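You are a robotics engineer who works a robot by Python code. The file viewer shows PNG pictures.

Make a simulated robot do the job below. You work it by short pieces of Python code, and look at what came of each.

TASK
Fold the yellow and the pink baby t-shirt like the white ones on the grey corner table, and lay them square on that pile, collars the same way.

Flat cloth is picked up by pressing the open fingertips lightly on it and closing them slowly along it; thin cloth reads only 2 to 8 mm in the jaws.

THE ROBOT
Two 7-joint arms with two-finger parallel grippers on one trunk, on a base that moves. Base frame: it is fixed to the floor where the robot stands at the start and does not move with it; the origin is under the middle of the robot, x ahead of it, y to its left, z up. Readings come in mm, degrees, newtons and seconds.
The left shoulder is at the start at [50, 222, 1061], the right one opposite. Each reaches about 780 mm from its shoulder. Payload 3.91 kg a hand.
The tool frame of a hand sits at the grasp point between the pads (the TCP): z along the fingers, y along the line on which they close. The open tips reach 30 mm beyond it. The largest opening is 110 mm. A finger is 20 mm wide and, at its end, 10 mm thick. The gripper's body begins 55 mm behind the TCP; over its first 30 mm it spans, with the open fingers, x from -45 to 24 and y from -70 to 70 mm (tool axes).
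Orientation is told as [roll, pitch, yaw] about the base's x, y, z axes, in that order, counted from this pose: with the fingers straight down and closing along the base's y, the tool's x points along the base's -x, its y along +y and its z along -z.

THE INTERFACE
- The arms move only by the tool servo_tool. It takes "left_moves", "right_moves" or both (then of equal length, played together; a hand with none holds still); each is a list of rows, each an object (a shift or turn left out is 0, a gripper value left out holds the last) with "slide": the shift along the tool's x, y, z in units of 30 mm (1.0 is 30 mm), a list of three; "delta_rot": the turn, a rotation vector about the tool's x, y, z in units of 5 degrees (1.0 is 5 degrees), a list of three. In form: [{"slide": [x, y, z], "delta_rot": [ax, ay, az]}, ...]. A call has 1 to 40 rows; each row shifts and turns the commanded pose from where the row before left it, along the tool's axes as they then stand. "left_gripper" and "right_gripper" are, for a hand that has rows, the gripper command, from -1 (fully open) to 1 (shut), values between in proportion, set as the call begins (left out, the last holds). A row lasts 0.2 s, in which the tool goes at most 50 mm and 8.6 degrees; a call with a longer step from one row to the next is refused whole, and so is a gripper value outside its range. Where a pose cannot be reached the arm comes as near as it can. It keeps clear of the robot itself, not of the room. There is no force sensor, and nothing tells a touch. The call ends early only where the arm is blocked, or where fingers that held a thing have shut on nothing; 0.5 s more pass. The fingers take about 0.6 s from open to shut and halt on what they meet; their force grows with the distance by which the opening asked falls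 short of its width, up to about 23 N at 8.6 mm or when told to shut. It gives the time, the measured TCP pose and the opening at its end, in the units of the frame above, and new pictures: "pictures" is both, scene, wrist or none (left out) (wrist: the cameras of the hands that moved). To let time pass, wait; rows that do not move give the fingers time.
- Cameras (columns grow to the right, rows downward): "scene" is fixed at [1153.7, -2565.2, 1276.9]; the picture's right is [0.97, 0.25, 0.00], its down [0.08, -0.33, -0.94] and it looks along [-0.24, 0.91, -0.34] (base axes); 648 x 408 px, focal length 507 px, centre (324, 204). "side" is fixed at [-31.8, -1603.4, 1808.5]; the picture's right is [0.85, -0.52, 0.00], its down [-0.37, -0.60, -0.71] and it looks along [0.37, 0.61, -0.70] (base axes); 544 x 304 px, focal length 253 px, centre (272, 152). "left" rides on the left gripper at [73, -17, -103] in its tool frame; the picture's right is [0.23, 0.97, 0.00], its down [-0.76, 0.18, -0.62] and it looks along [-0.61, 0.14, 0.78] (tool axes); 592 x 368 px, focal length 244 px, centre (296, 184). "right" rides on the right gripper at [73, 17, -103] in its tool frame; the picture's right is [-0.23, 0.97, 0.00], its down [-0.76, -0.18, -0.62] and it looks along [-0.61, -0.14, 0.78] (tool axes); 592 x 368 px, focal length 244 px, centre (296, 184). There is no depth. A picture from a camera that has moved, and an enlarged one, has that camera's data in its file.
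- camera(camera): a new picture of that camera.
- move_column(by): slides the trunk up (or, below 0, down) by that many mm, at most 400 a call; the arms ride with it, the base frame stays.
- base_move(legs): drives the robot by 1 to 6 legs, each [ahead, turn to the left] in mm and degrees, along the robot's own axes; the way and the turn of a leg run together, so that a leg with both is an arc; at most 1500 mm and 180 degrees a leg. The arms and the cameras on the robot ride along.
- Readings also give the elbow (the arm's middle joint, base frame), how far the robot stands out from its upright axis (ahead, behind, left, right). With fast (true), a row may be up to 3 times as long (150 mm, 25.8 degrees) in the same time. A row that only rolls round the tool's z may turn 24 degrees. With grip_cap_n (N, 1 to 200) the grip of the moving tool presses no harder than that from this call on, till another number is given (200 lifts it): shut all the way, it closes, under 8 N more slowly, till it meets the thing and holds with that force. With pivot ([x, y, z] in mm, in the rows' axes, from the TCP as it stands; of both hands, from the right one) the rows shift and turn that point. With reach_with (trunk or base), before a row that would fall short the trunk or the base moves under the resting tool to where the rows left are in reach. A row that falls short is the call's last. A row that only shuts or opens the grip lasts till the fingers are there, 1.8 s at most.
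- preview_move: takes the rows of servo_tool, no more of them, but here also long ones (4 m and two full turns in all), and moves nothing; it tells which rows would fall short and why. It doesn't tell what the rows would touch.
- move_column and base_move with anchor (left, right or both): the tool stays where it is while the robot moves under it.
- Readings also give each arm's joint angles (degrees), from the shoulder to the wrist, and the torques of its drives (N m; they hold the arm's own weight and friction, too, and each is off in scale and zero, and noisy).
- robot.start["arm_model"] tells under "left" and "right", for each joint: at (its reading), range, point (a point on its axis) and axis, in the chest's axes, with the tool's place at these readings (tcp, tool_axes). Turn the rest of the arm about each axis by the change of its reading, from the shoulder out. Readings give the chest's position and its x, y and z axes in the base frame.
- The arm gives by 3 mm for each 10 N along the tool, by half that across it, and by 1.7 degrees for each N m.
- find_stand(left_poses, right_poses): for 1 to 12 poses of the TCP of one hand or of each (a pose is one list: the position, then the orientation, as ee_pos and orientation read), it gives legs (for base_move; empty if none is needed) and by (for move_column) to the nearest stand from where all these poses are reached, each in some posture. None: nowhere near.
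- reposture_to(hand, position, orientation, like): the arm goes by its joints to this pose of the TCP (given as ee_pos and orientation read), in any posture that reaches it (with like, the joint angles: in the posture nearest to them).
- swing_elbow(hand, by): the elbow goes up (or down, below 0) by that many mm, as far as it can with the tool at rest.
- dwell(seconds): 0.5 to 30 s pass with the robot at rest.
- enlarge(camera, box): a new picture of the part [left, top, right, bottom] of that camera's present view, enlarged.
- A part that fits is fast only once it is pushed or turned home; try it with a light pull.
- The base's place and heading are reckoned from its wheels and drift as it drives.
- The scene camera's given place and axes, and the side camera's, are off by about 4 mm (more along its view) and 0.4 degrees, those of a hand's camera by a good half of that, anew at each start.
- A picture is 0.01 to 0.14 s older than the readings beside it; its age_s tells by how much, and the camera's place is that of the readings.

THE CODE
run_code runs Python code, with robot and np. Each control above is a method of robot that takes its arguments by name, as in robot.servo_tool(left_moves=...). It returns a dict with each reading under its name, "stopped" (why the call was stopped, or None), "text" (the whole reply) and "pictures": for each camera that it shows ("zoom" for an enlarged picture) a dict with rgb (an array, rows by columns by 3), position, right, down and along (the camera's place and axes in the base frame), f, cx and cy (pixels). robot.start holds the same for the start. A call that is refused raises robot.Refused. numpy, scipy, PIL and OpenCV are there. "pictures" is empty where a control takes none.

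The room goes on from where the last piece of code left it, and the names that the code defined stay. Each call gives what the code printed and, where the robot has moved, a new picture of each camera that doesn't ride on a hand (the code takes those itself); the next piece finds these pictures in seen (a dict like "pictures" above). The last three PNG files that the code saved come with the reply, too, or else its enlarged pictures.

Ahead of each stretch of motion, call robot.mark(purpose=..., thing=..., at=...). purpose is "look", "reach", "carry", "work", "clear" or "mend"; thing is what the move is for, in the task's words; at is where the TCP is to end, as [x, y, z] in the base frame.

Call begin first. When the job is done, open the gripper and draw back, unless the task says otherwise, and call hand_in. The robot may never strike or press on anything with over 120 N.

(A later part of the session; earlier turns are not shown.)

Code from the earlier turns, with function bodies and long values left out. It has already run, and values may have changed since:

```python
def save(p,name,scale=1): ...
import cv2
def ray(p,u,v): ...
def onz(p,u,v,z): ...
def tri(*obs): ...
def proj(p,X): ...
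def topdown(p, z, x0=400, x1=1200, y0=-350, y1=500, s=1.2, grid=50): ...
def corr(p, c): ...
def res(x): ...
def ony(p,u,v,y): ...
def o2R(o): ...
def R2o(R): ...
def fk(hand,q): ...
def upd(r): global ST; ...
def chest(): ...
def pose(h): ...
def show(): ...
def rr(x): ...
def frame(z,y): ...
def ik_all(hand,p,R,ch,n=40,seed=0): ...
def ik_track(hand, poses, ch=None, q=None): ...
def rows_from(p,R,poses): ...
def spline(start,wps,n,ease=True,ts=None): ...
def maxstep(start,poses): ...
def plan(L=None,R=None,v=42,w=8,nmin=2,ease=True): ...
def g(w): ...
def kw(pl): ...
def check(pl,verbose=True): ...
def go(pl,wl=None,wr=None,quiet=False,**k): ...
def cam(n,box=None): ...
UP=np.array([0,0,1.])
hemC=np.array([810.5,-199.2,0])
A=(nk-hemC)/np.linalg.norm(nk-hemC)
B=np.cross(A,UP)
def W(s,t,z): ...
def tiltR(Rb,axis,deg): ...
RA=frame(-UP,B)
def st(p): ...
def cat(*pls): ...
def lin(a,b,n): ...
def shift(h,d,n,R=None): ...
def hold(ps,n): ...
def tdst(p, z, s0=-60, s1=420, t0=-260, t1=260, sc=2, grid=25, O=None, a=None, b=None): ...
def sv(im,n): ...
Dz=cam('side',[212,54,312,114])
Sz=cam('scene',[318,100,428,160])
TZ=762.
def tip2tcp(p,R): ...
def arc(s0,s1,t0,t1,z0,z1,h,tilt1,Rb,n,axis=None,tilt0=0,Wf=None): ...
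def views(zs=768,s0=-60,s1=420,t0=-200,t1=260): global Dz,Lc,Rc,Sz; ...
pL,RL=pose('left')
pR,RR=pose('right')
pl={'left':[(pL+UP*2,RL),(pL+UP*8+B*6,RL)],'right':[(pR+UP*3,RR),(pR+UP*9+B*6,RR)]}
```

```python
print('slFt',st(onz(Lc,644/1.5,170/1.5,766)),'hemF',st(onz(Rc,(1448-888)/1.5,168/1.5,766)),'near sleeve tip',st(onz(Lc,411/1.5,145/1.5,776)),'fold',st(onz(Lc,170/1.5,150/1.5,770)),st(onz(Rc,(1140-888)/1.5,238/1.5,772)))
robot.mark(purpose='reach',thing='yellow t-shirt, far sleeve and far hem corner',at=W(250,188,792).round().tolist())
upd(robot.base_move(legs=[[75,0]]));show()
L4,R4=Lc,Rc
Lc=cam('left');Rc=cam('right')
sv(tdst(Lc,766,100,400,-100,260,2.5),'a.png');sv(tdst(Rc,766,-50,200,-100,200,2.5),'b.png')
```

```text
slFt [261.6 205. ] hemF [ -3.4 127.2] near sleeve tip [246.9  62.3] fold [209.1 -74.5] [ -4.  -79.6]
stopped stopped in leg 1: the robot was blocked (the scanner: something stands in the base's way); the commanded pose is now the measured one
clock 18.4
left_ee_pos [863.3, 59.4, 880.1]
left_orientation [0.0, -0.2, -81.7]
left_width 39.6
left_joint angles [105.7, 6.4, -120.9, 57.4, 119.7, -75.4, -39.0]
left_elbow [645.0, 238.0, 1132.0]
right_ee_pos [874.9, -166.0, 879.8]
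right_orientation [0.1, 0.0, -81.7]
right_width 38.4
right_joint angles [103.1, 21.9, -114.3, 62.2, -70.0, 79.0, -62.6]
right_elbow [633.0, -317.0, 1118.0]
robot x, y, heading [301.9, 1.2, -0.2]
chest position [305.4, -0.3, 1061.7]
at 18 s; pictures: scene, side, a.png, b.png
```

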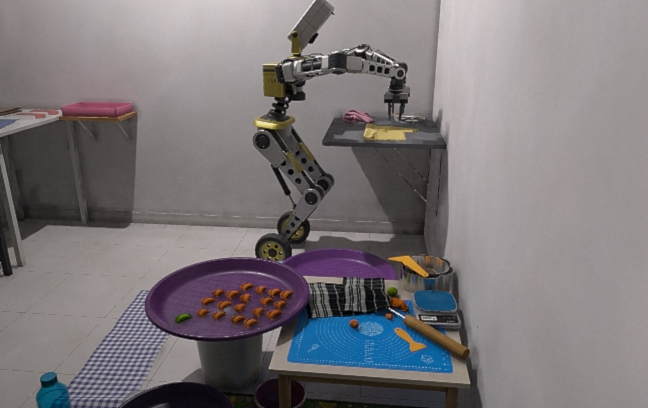

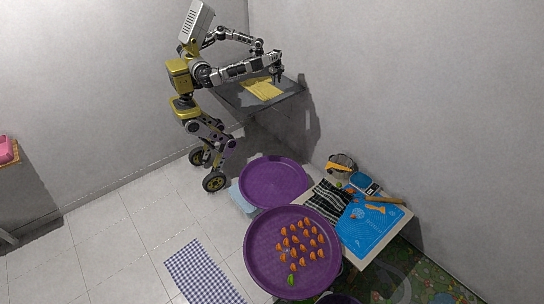

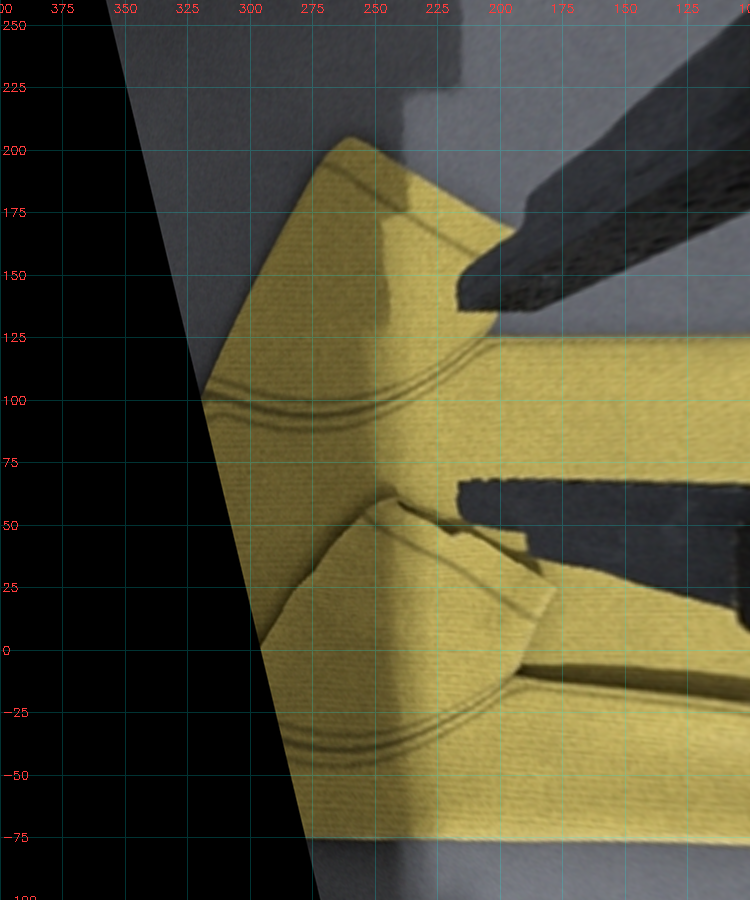

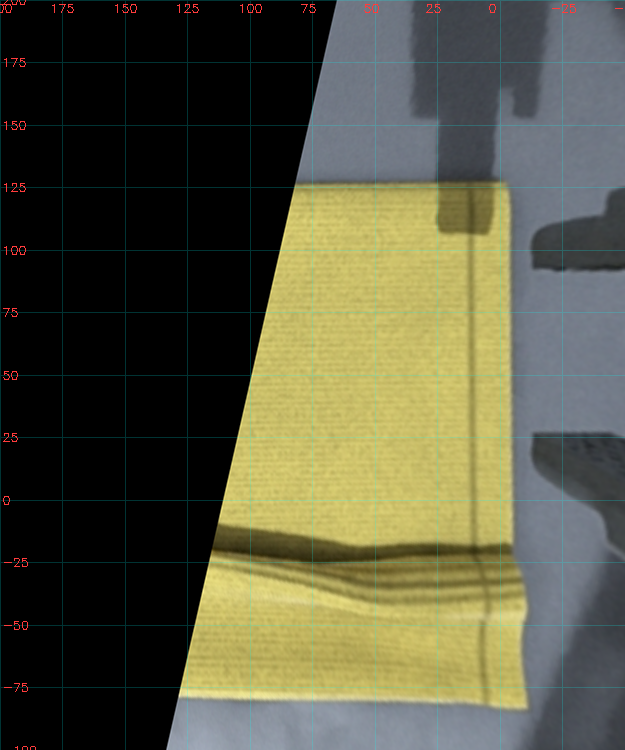

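```python
RS=tiltR(RA,A,2.3)
pl=plan(L=[(W(290,5,845),RS),(W(298,-13,802),RS)],R=[(W(25,3,845),RS),(W(25,-15,802),RS)],v=30)
pl=cat(pl,{'left':lin(pl['left'][-1],(W(298,-13,791.3),RS),2),'right':lin(pl['right'][-1],(W(25,-15,791.3),RS),2)})
check(pl)
robot.mark(purpose='reach',thing='yellow t-shirt',at=W(298,-13,792).round().tolist())
go(pl,wl=50,wr=50)
views()
```

```text
rows 8 every row is in reach
left end q [ 107.   19. -129.   92.  110.  -58.  -21.] elbow [ 633.  304. 1132.] max elbow y 306.0 min elbow z 1132.0 err 0.0
right end q [ 100.   32. -120.   87.  -78.   67.  -49.] elbow [ 615. -365. 1096.] max elbow y -328.0 min elbow z 1096.0 err 0.0
left [755.7  93.7 794.1] [-2.0, -0.2, -81.7] w 49.5 off [ 0.1 -0.3  2.8] [-0.2 -0.3  0.2] elbow [633.0, 312.0, 1123.0] q [104.7, 20.6, -125.6, 92.4, 106.8, -60.5, -19.4]
right [ 791.9 -176.7  794.1] [-2.2, 0.1, -81.8] w 50.6 off [-0.2 -0.1  2.8] [ 0.1 -0.1  0.1] elbow [614.0, -367.0, 1096.0] q [99.6, 32.3, -119.7, 86.6, -77.9, 67.8, -48.9]
t 20.3 chest [304.5, -0.2, 1062.3]
at 21 s; pictures: scene, side, a.png, b.png, c.png
```

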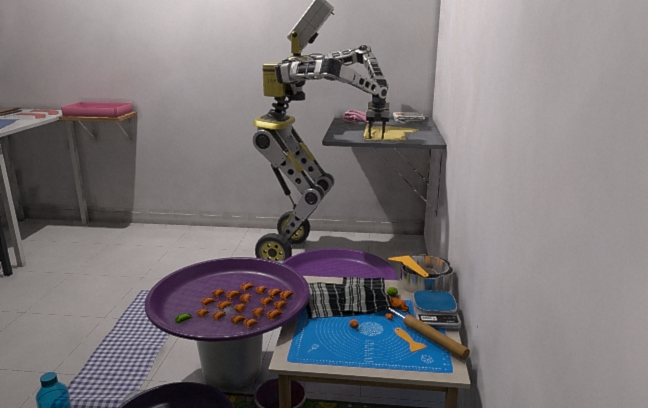

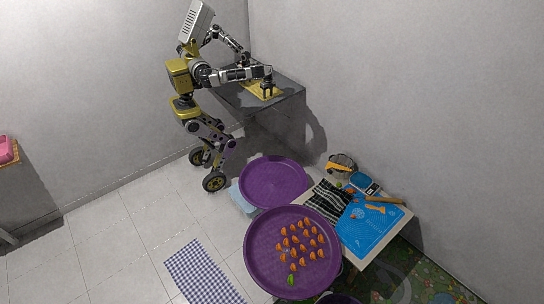

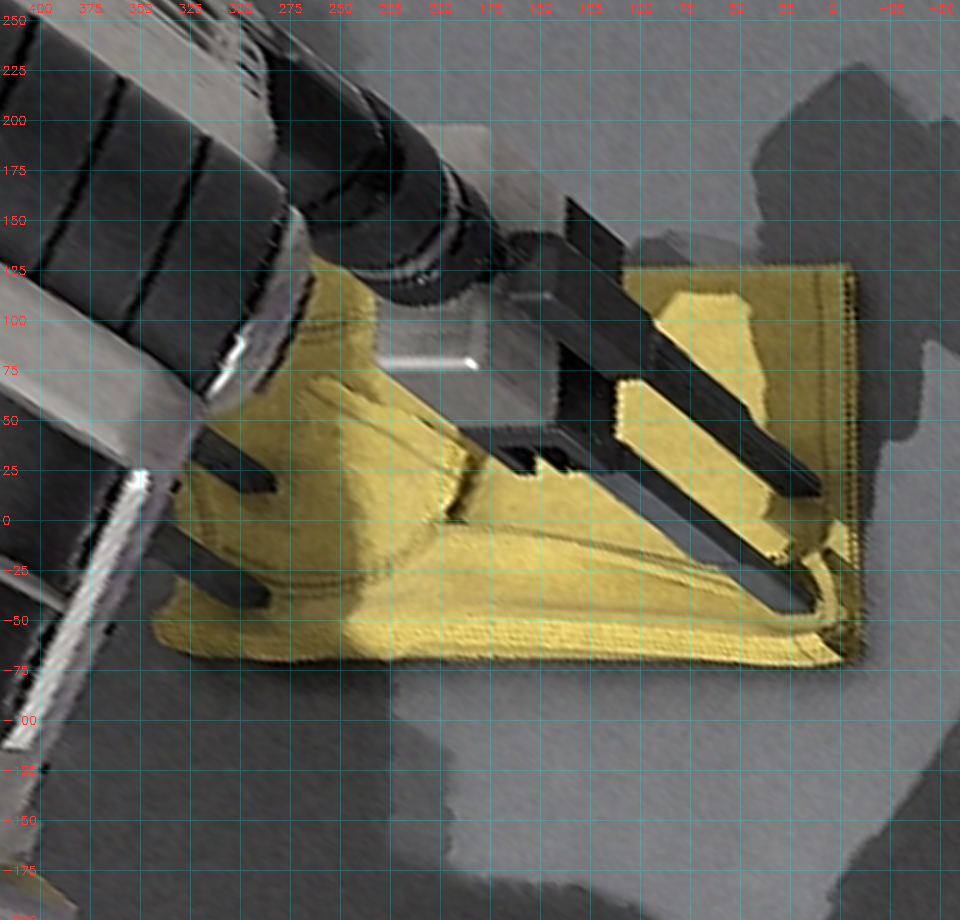

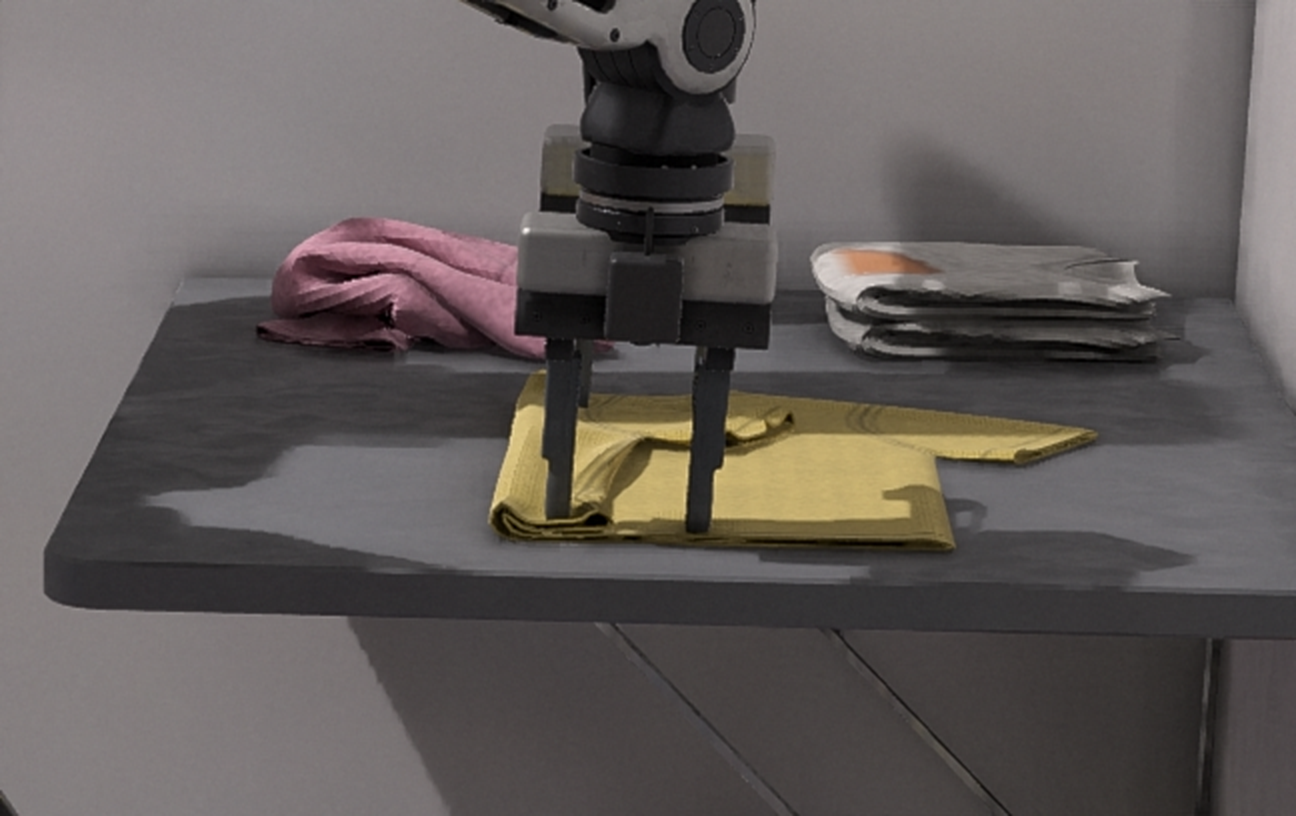

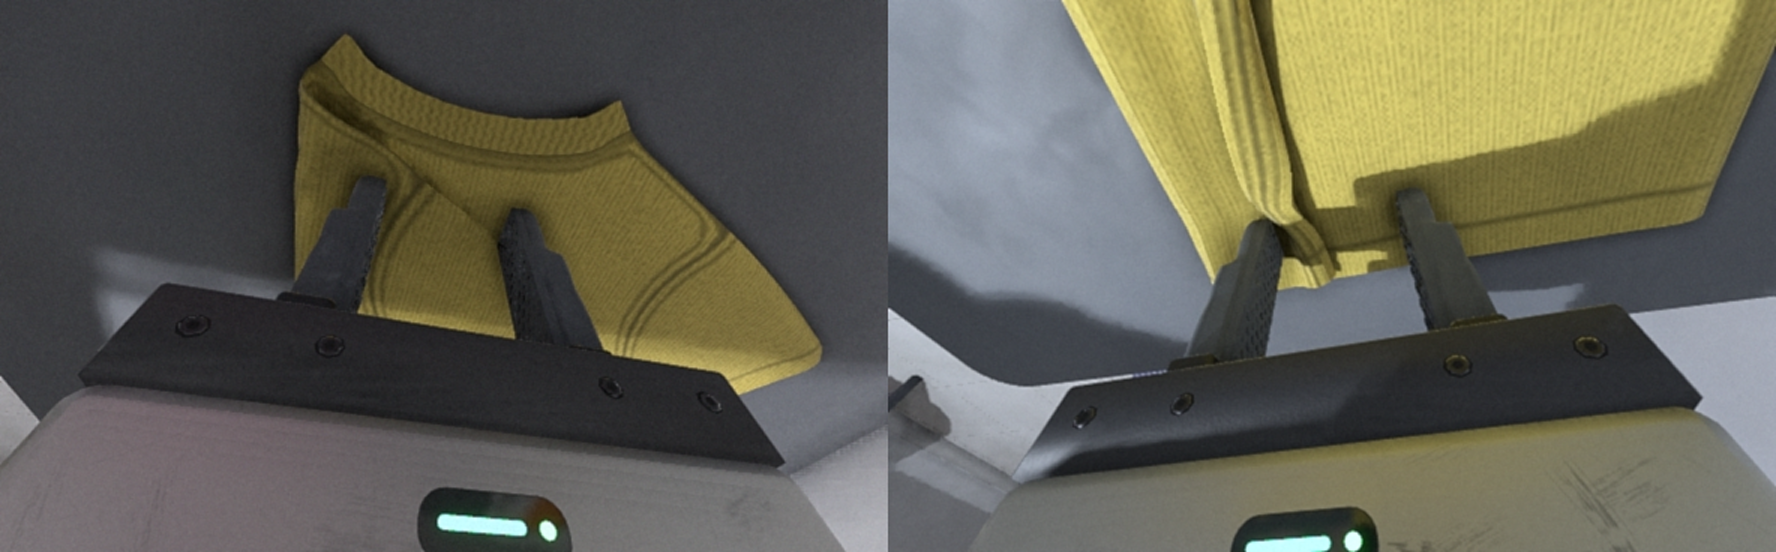

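```python
pl={h:spline(pose(h),[(pose(h)[0]-B*78+UP*1.0,pose(h)[1])],7) for h in('left','right')}
check(pl)
robot.mark(purpose='work',thing='yellow t-shirt, slide it nearer',at=pl['left'][-1][0].round().tolist())
go(pl)
views()
```

```text
rows 7 every row is in reach
left end q [ 109.   22. -128.  111.  101.  -56.   -3.] elbow [ 625.  318. 1144.] max elbow y 318.0 min elbow z 1126.0 err 0.0
right end q [ 104.   42. -123.  108.  -85.   65.  -37.] elbow [ 583. -408. 1109.] max elbow y -371.0 min elbow z 1098.0 err 0.0
left [679.7  83.1 794.2] [-1.8, -0.2, -81.7] w 49.7 off [ 1.2  0.4 -0.9] [ 0.  -0.2  0. ] elbow [626.0, 325.0, 1132.0] q [106.9, 23.4, -125.1, 110.6, 98.2, -58.5, -2.1]
right [ 715.6 -186.8  794.2] [-2.1, 0.1, -81.7] w 50.4 off [ 0.9  0.9 -0.9] [ 0.  -0.1  0.1] elbow [585.0, -406.0, 1110.0] q [104.7, 41.3, -124.1, 107.9, -84.5, 64.9, -36.6]
t 23.2 chest [305.2, -0.2, 1061.7]
at 23 s; pictures: scene, side, a.png, b.png, c.png
```

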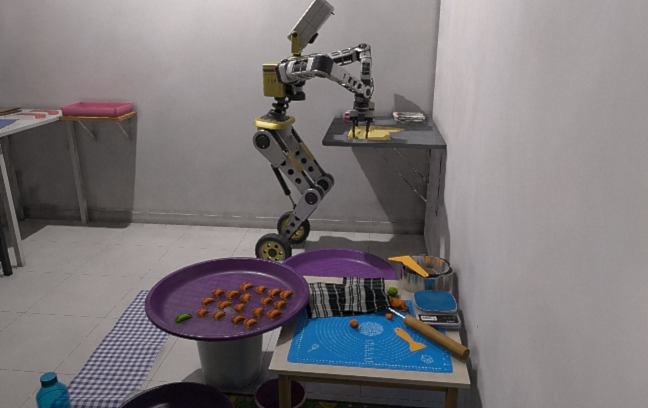

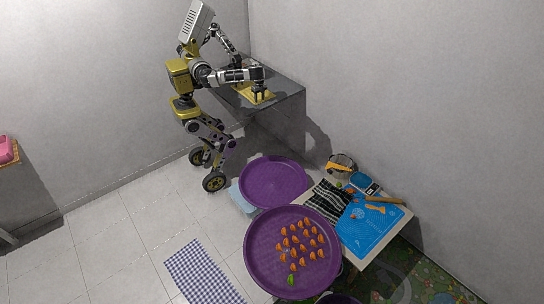

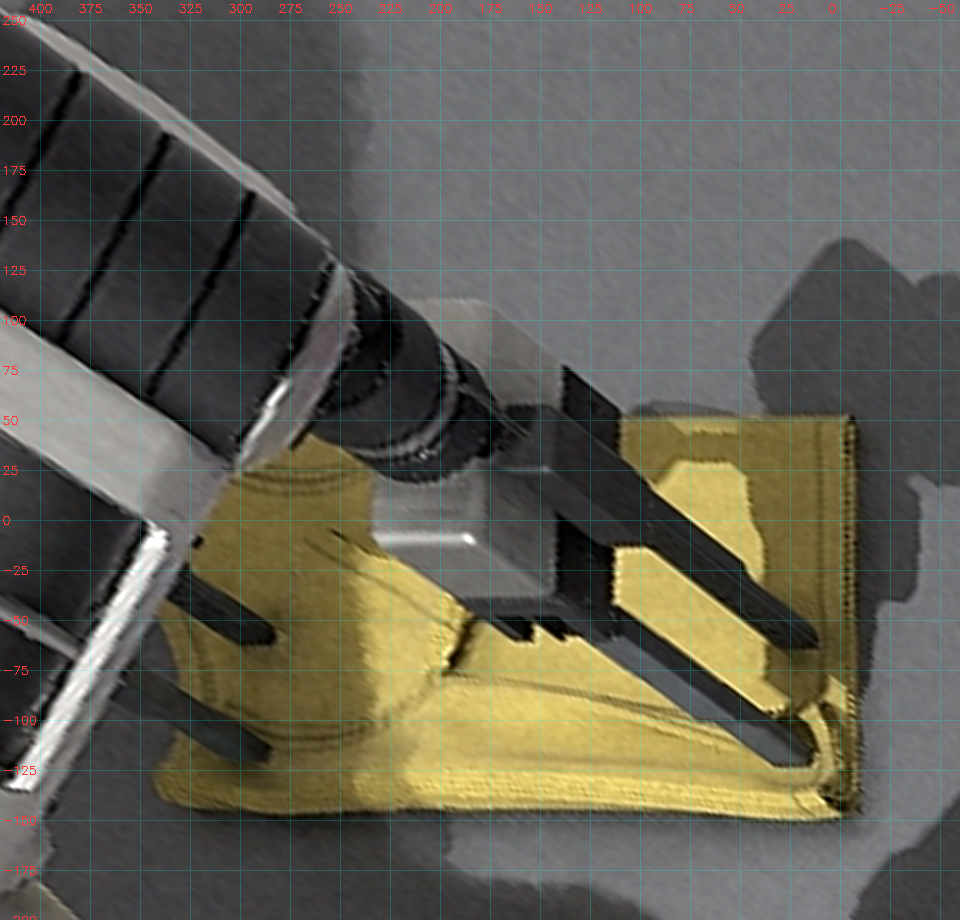

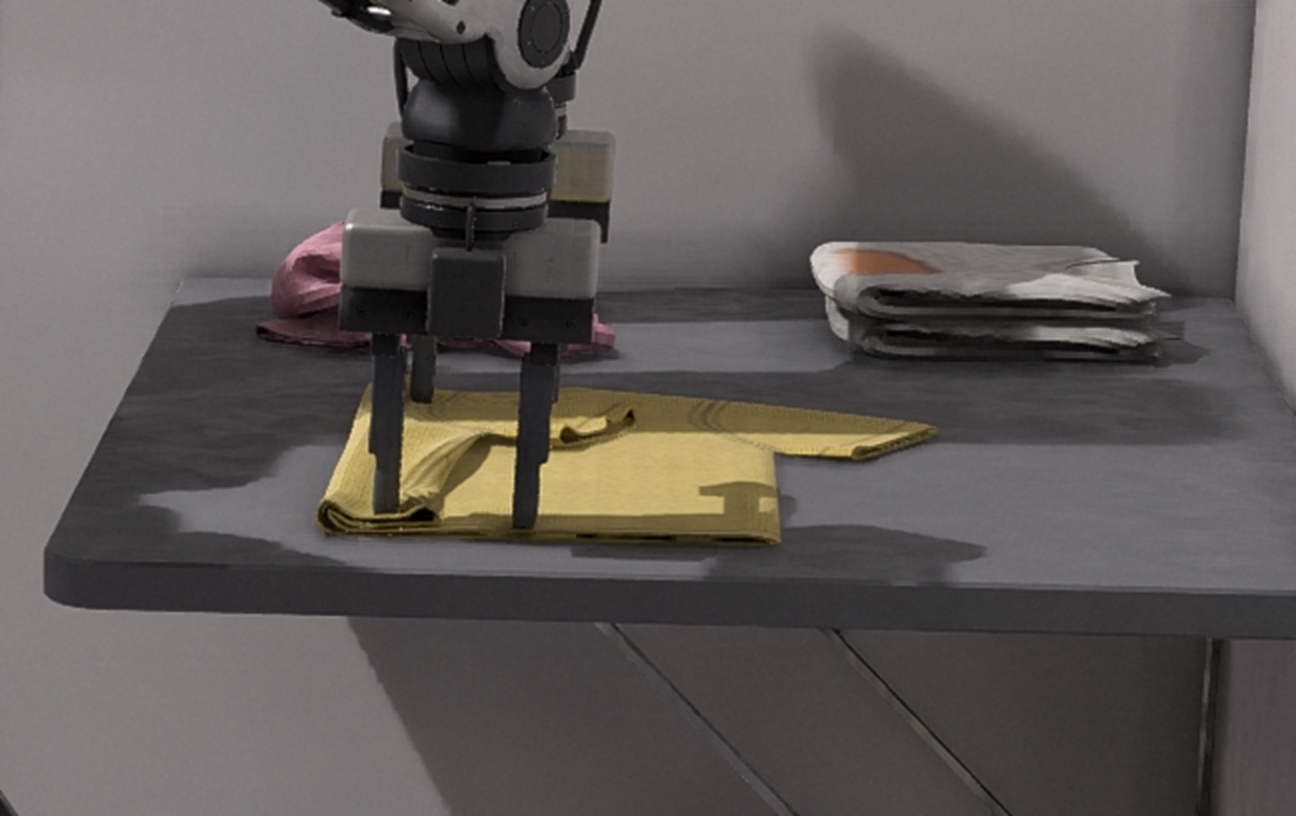

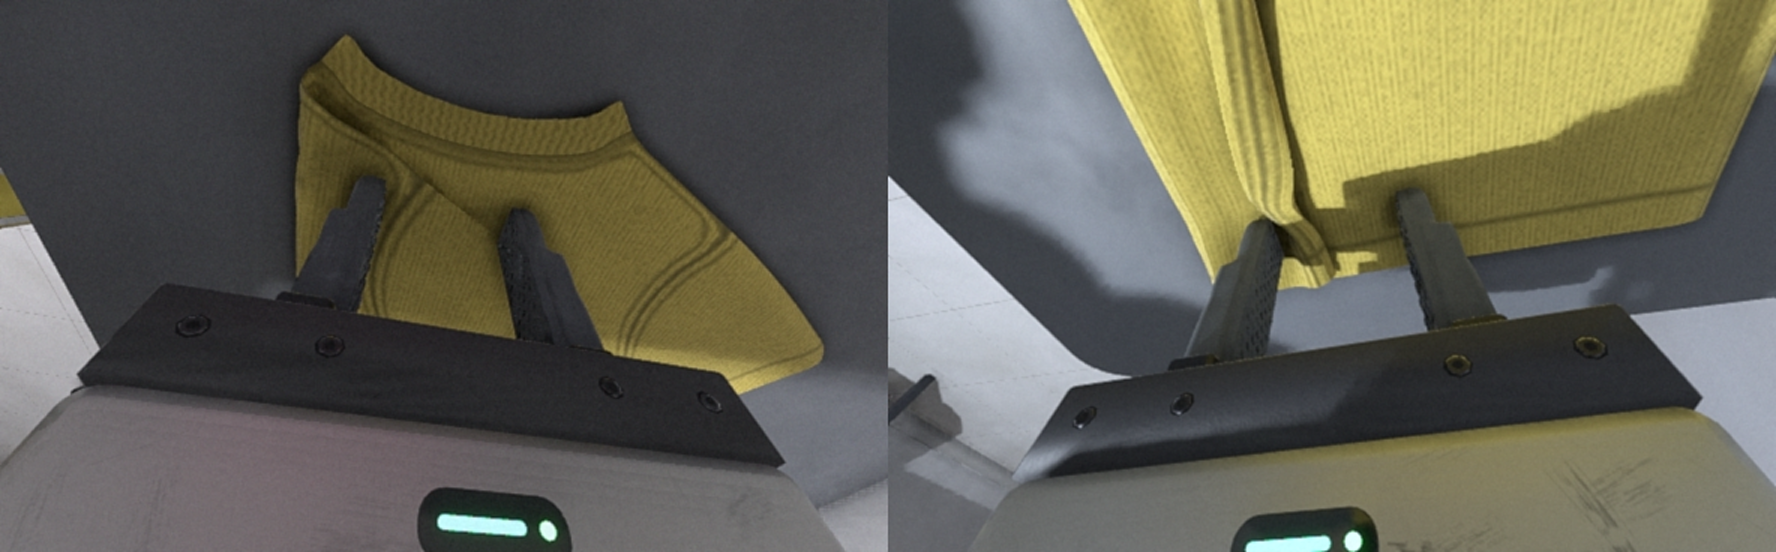

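```python
hemC=hemC-B*84.5
CP={h:(pose(h)[0]-UP*1.9,pose(h)[1]) for h in('left','right')}
def sync(*hs):
    for h in hs or ('left','right'): CP[h]=pose(h)
def kw(pl): return {h+'_moves':rows_from(*CP[h],ps) for h,ps in pl.items()}
def plan(L=None,R=None,v=42,w=8,nmin=2,ease=True,start=None):
    n=nmin;start=start or CP
    while True:
        out={h:spline(start[h],wps,n,ease) for h,wps in (('left',L),('right',R)) if wps is not None}
        ms=[maxstep(start[h],ps) for h,ps in out.items()]
        if all(m[0]<=v and m[1]<=w for m in ms) or n>=40: return out
        n+=1
def ends(pl): return {h:ps[-1] for h,ps in pl.items()}
def then(pl,**k): return cat(pl,plan(start=ends(pl),**k))
_go=go
def go(pl,wl=None,wr=None,quiet=False,free=True,**k):
    r=_go(pl,wl,wr,quiet,**k)
    for h,ps in pl.items(): CP[h]=ps[-1]
    if r['stopped']: sync()
    elif free: sync(*pl.keys())
    return r
def shift(h,d,n,R=None):
    p,Rr=CP[h];return lin((p,Rr),(p+np.array(d),Rr if R is None else R),n)
pl=plan(L=[(W(296,0,822),RA),(W(275,90,850),RA),(W(253,185,838),RA),(W(251,196,818),RA)],R=[(W(25,-3,820),RA),(W(25,55,840),RA),(W(24,112,832),RA),(W(24,121,818),RA)],v=36)
check(pl)
robot.mark(purpose='reach',thing='yellow t-shirt, far sleeve and far hem corner',at=W(251,196,792).round().tolist())
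go(pl,wl=42,wr=40)
Lc=cam('left');Rc=cam('right')
sv(tdst(Lc,766,150,350,50,260,3),'a.png');sv(tdst(Rc,766,-50,150,-50,200,3),'b.png')
```

```text
rows 11 every row is in reach
left end q [  94.    4. -116.   45.  112.  -75.  -44.] elbow [ 653.  223. 1075.] max elbow y 328.0 min elbow z 1075.0 err 0.0
right end q [  99.   27. -117.   73.  -74.   71.  -56.] elbow [ 627. -339. 1098.] max elbow y -339.0 min elbow z 1098.0 err 0.0
left [883.9  64.4 816.3] [-0.6, 0.2, -82.1] w 40.7 off [-1.6 -0.6 -1.7] [ 0.1  0.6 -0.2] elbow [653.0, 221.0, 1074.0] q [93.8, 3.2, -116.0, 44.8, 111.8, -75.6, -44.4]
right [ 842.4 -171.6  817.8] [-0.1, 0.1, -82.1] w 40.5 off [-0.8 -1.3 -0.2] [ 0.1  0.1 -0.2] elbow [627.0, -340.0, 1099.0] q [99.6, 26.7, -117.8, 73.5, -74.1, 70.5, -56.0]
t 25.8 chest [305.2, -0.2, 1062.4]
at 26 s; pictures: scene, side, a.png, b.png
```

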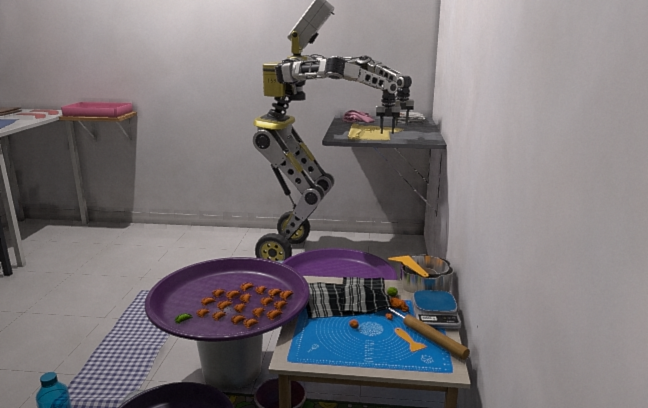

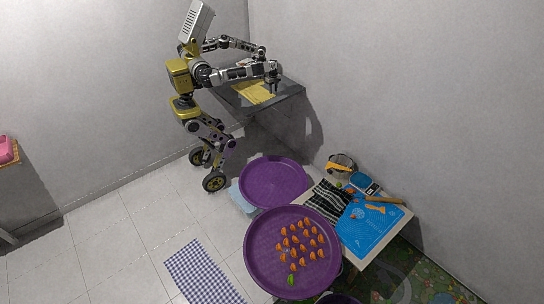

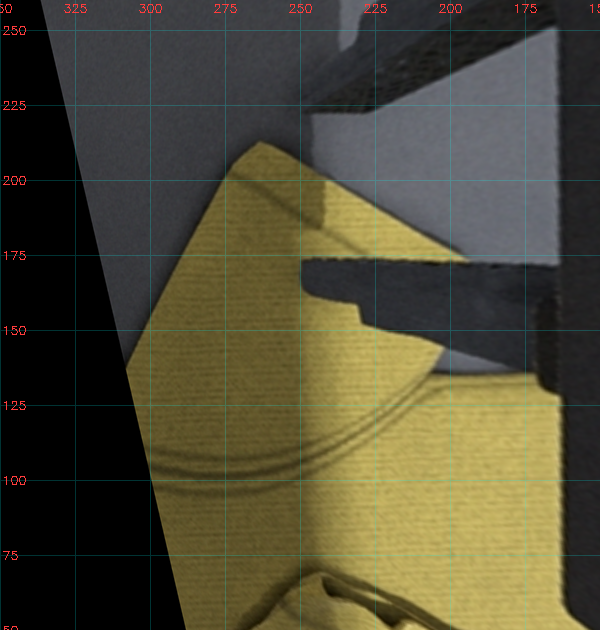

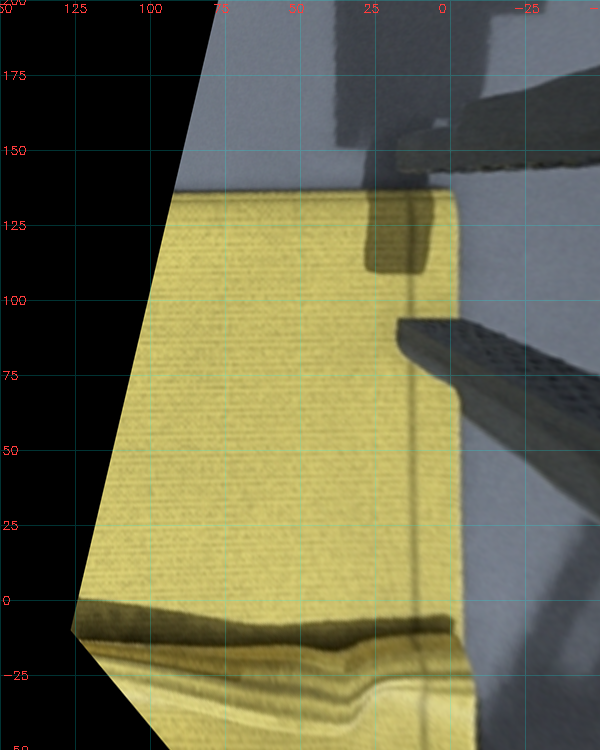

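```python
pl=plan(L=[(W(253,196.5,798),RA)],R=[(W(22,122.5,798),RA)],v=14)
pl=then(pl,L=[(W(253,196.5,789.5),RA)],R=[(W(22,122.5,789.5),RA)],v=5,ease=False)
go(pl,free=False)
pl={h:hold(shift(h,-B*14,4),2) for h in('left','right')}
go(pl,wl=0,wr=0,grip_cap_n=7,free=False)
print(st(pose('left')[0]),st(pose('right')[0]))
views()
```

```text
left [886.6  67.4 792.5] [0.2, -0.2, -82.1] w 40.7 off [0.9 0.3 3. ] [-0.2 -0.2 -0.2] elbow [654.0, 220.0, 1058.0] q [90.9, 3.1, -116.0, 43.3, 110.2, -73.0, -45.1]
right [ 845.1 -172.   792.7] [0.0, 0.1, -82.1] w 40.5 off [0.1 0.1 3.2] [ 0.1  0.  -0.2] elbow [631.0, -335.0, 1084.0] q [96.5, 25.6, -118.2, 71.2, -75.3, 68.3, -56.7]
t 26.8 chest [304.6, -0.2, 1062.6]
left [872.5  64.6 792.5] [0.2, -0.2, -82.0] w 16.8 off [ 0.7 -0.5  3. ] [-0.2 -0.2 -0.1] elbow [653.0, 233.0, 1066.0] q [92.4, 5.6, -116.3, 50.7, 109.0, -71.5, -40.5]
right [ 831.5 -173.3  792.8] [-0.1, -0.3, -81.8] w 16.1 off [0.3 0.7 3.3] [-0.3  0.1  0.1] elbow [626.0, -344.0, 1089.0] q [97.5, 27.5, -118.9, 75.9, -76.6, 67.7, -54.2]
t 28.5 chest [304.6, -0.2, 1062.4]
[252.4 183.1] [ 22.7 108.9]
at 29 s; pictures: scene, side, a.png, b.png, c.png
```

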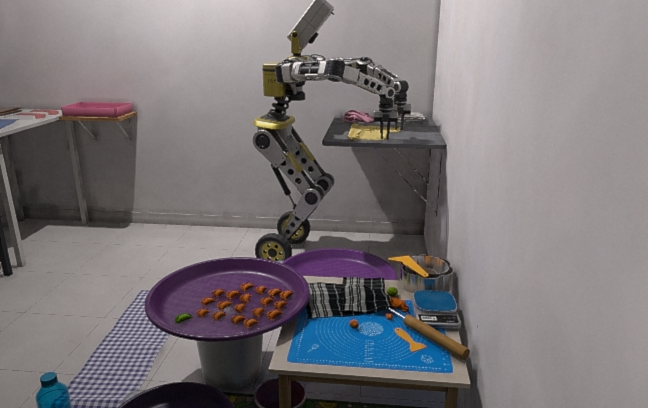

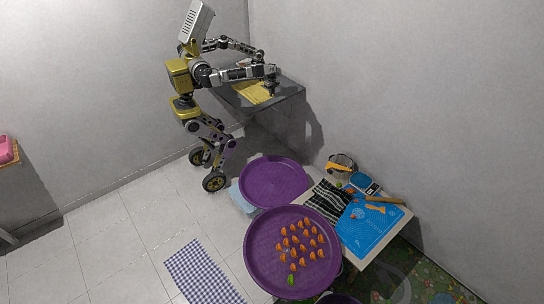

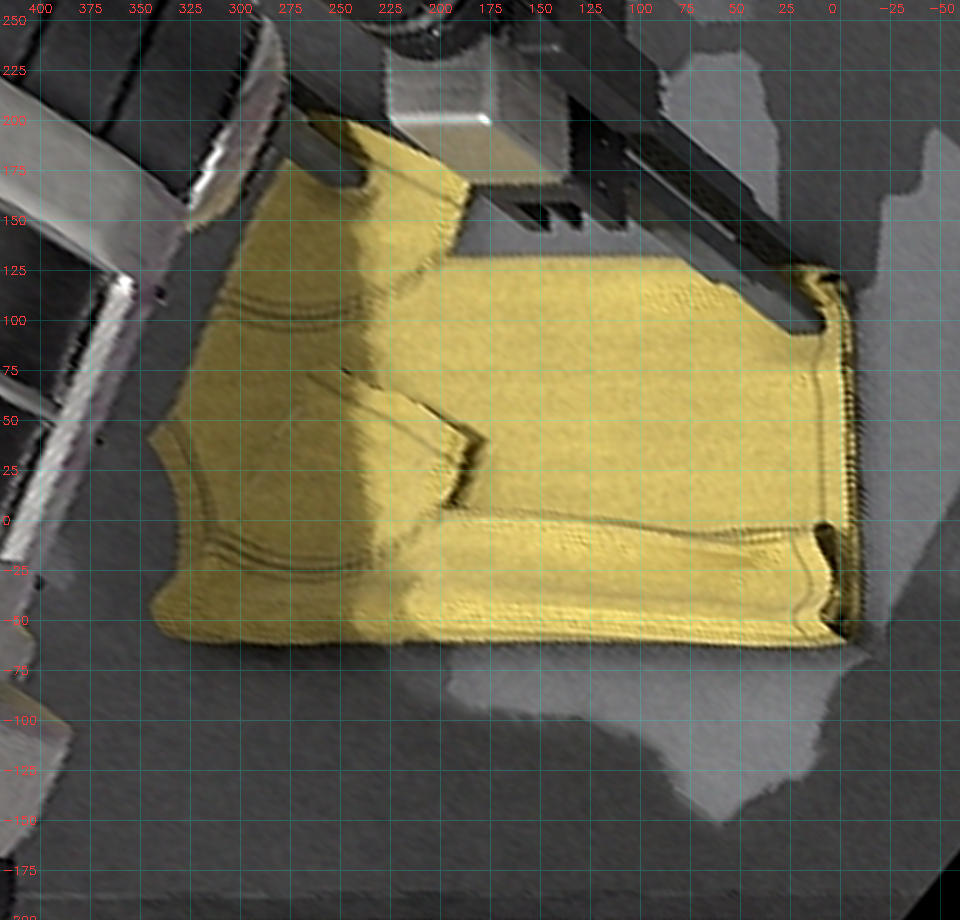

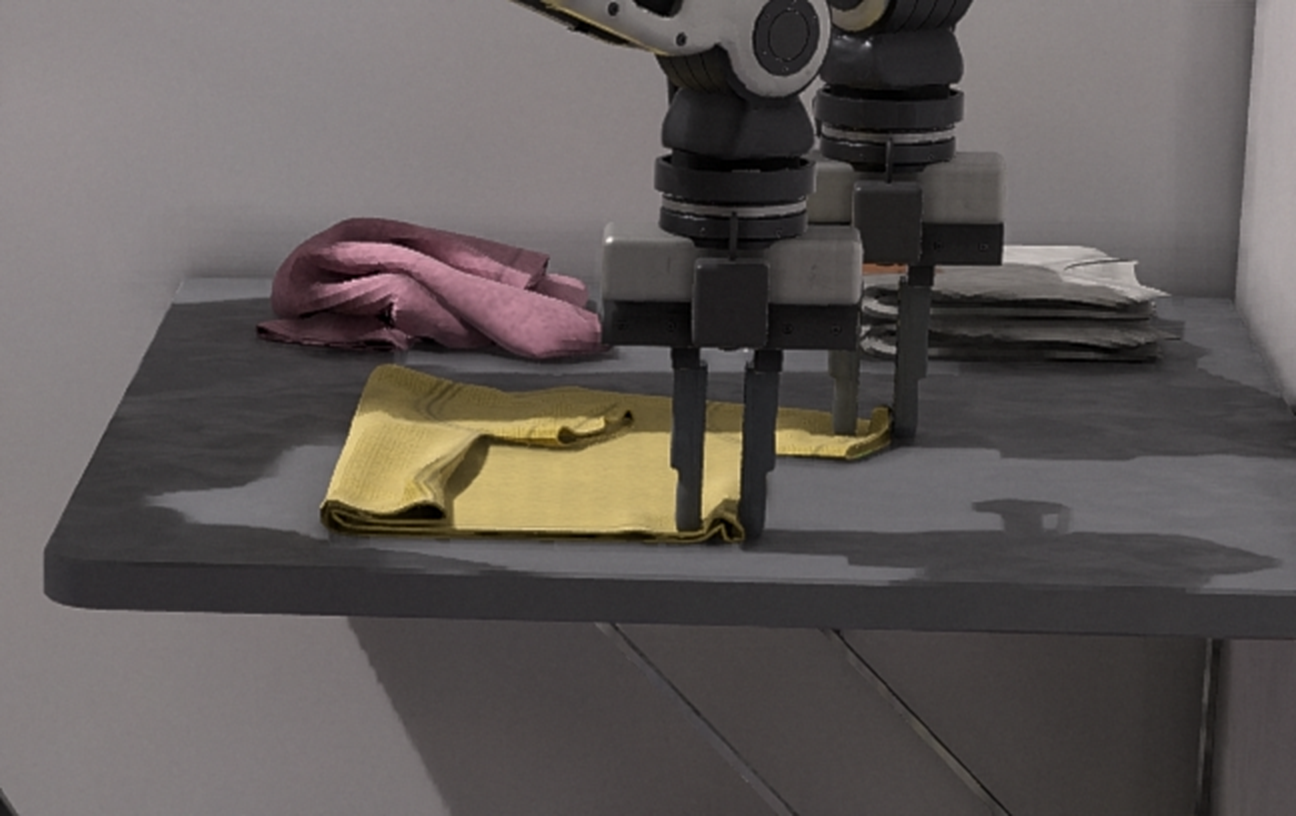

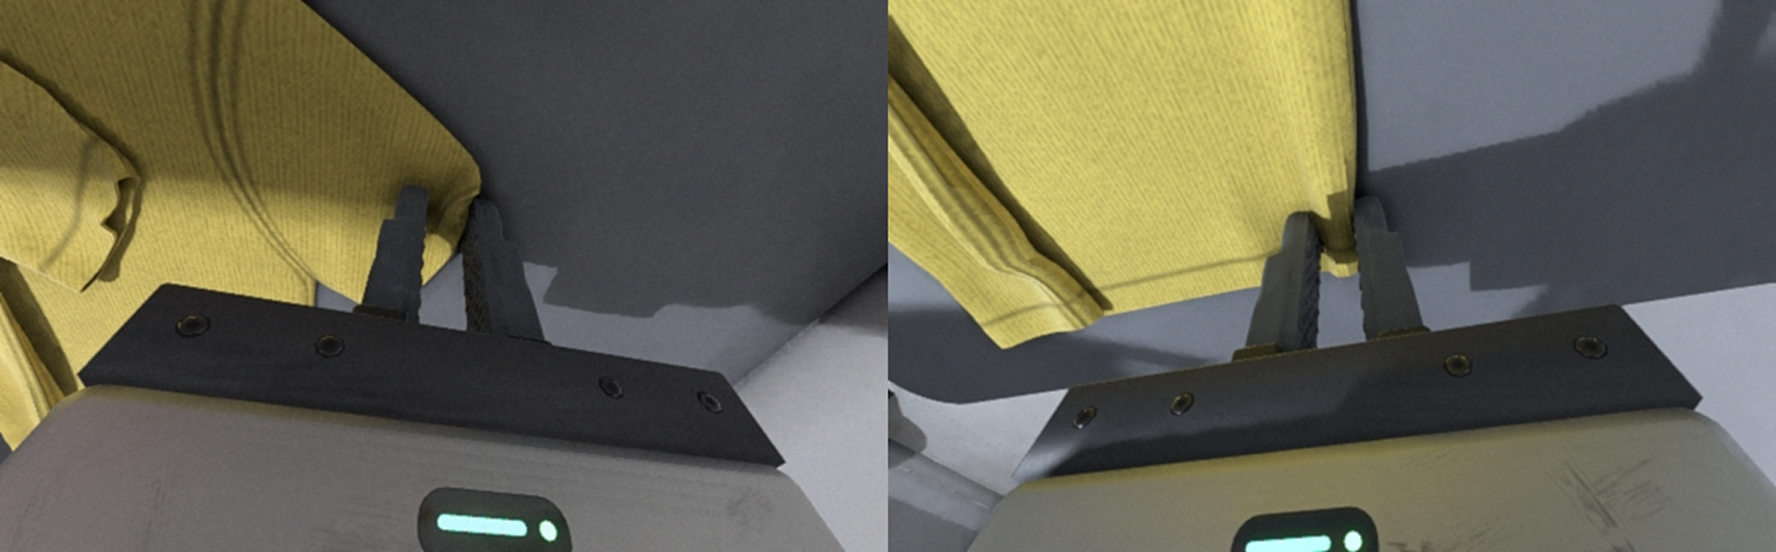

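```python
pl={h:hold(shift(h,-B*4,3),2) for h in('left','right')}
go(pl,wl=0,wr=0,free=False)
print(st(pose('left')[0]),st(pose('right')[0]))
tl=st(pose('left')[0])[1];tr=st(pose('right')[0])[1]
pl={'left':arc(252.5,252.5,tl,-3,TZ,TZ+21,80,-35,RA,14),'right':arc(22.5,22.5,tr,52,TZ,TZ+17,27,-35,RA,14)}
check(pl);print([maxstep(CP[h],ps) for h,ps in pl.items()])
L3=cam('left',[160,60,440,234]);R3=cam('right',[160,60,440,234]);sv(np.hstack([L3['rgb'],R3['rgb']]),'a.png')
```

```text
left [869.4  64.4 792.5] [0.4, -0.2, -82.0] w 3.9 off [ 1.6 -0.1  3. ] [-0.1 -0.4 -0.1] elbow [653.0, 237.0, 1068.0] q [92.7, 6.3, -116.3, 52.6, 108.4, -71.1, -39.3]
right [ 828.6 -173.7  792.9] [0.1, -0.3, -81.8] w 3.9 off [1.4 0.9 3.4] [-0.3 -0.1  0.1] elbow [625.0, -347.0, 1090.0] q [97.8, 28.2, -119.0, 77.3, -77.1, 67.3, -53.3]
t 30.1 chest [304.9, -0.2, 1062.4]
[252.6 180. ] [ 22.7 106. ]
rows 14 every row is in reach
left end q [ 110.    4. -128.  125.   57.  -73.   49.] elbow [ 639.  226. 1152.] max elbow y 291.0 min elbow z 1078.0 err 0.0
right end q [ 100.   50. -125.  123. -139.   55.   -4.] elbow [ 557. -440. 1088.] max elbow y -353.0 min elbow z 1088.0 err 0.0
[(np.float64(26.28883685377682), np.float64(2.9897959183673493)), (np.float64(9.170592245877996), np.float64(2.9897959183673493))]
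at 30 s; pictures: scene, side, a.png
```

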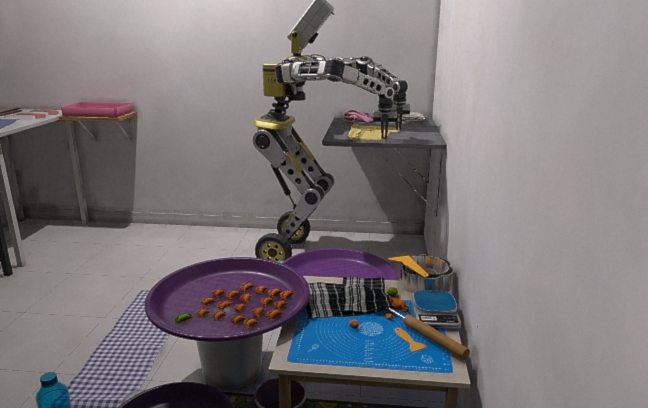

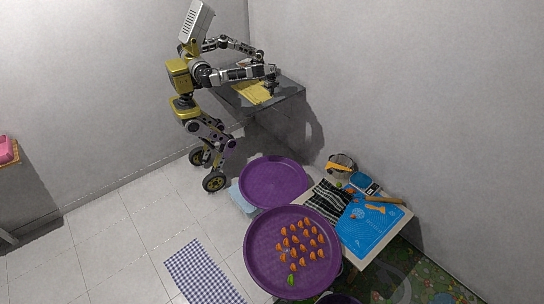

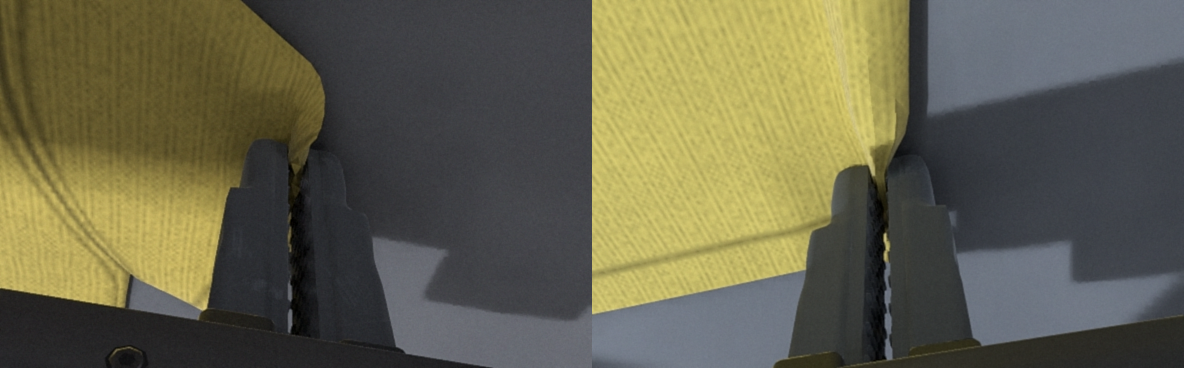

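```python
pl={'left':arc(252.5,252.5,tl,0,TZ,TZ+21,80,-28,RA,14),'right':arc(22.5,22.5,tr,54,TZ,TZ+17,27,-35,RA,14)}
robot.mark(purpose='work',thing='yellow t-shirt, far side fold',at=pl['left'][-1][0].round().tolist())
go(pl,grip_cap_n=15)
views(t0=-150,t1=200)
```

```text
left [677.7  36.3 809.7] [28.1, 0.1, -81.8] w 3.7 off [ 0.4 -0.6  0.2] [ 0.1 -0.1  0.1] elbow [631.0, 229.0, 1175.0] q [114.7, 4.3, -129.6, 122.1, 65.9, -62.4, 42.3]
right [ 760.3 -183.4  804.6] [34.9, -0.3, -82.0] w 3.7 off [0.2 0.3 1. ] [-0.3  0.1 -0.1] elbow [559.0, -439.0, 1086.9] q [100.2, 49.9, -124.1, 122.9, -138.4, 55.4, -4.7]
t 33.4 chest [305.3, -0.2, 1062.3]
at 33 s; pictures: scene, side, a.png, b.png, c.png
```

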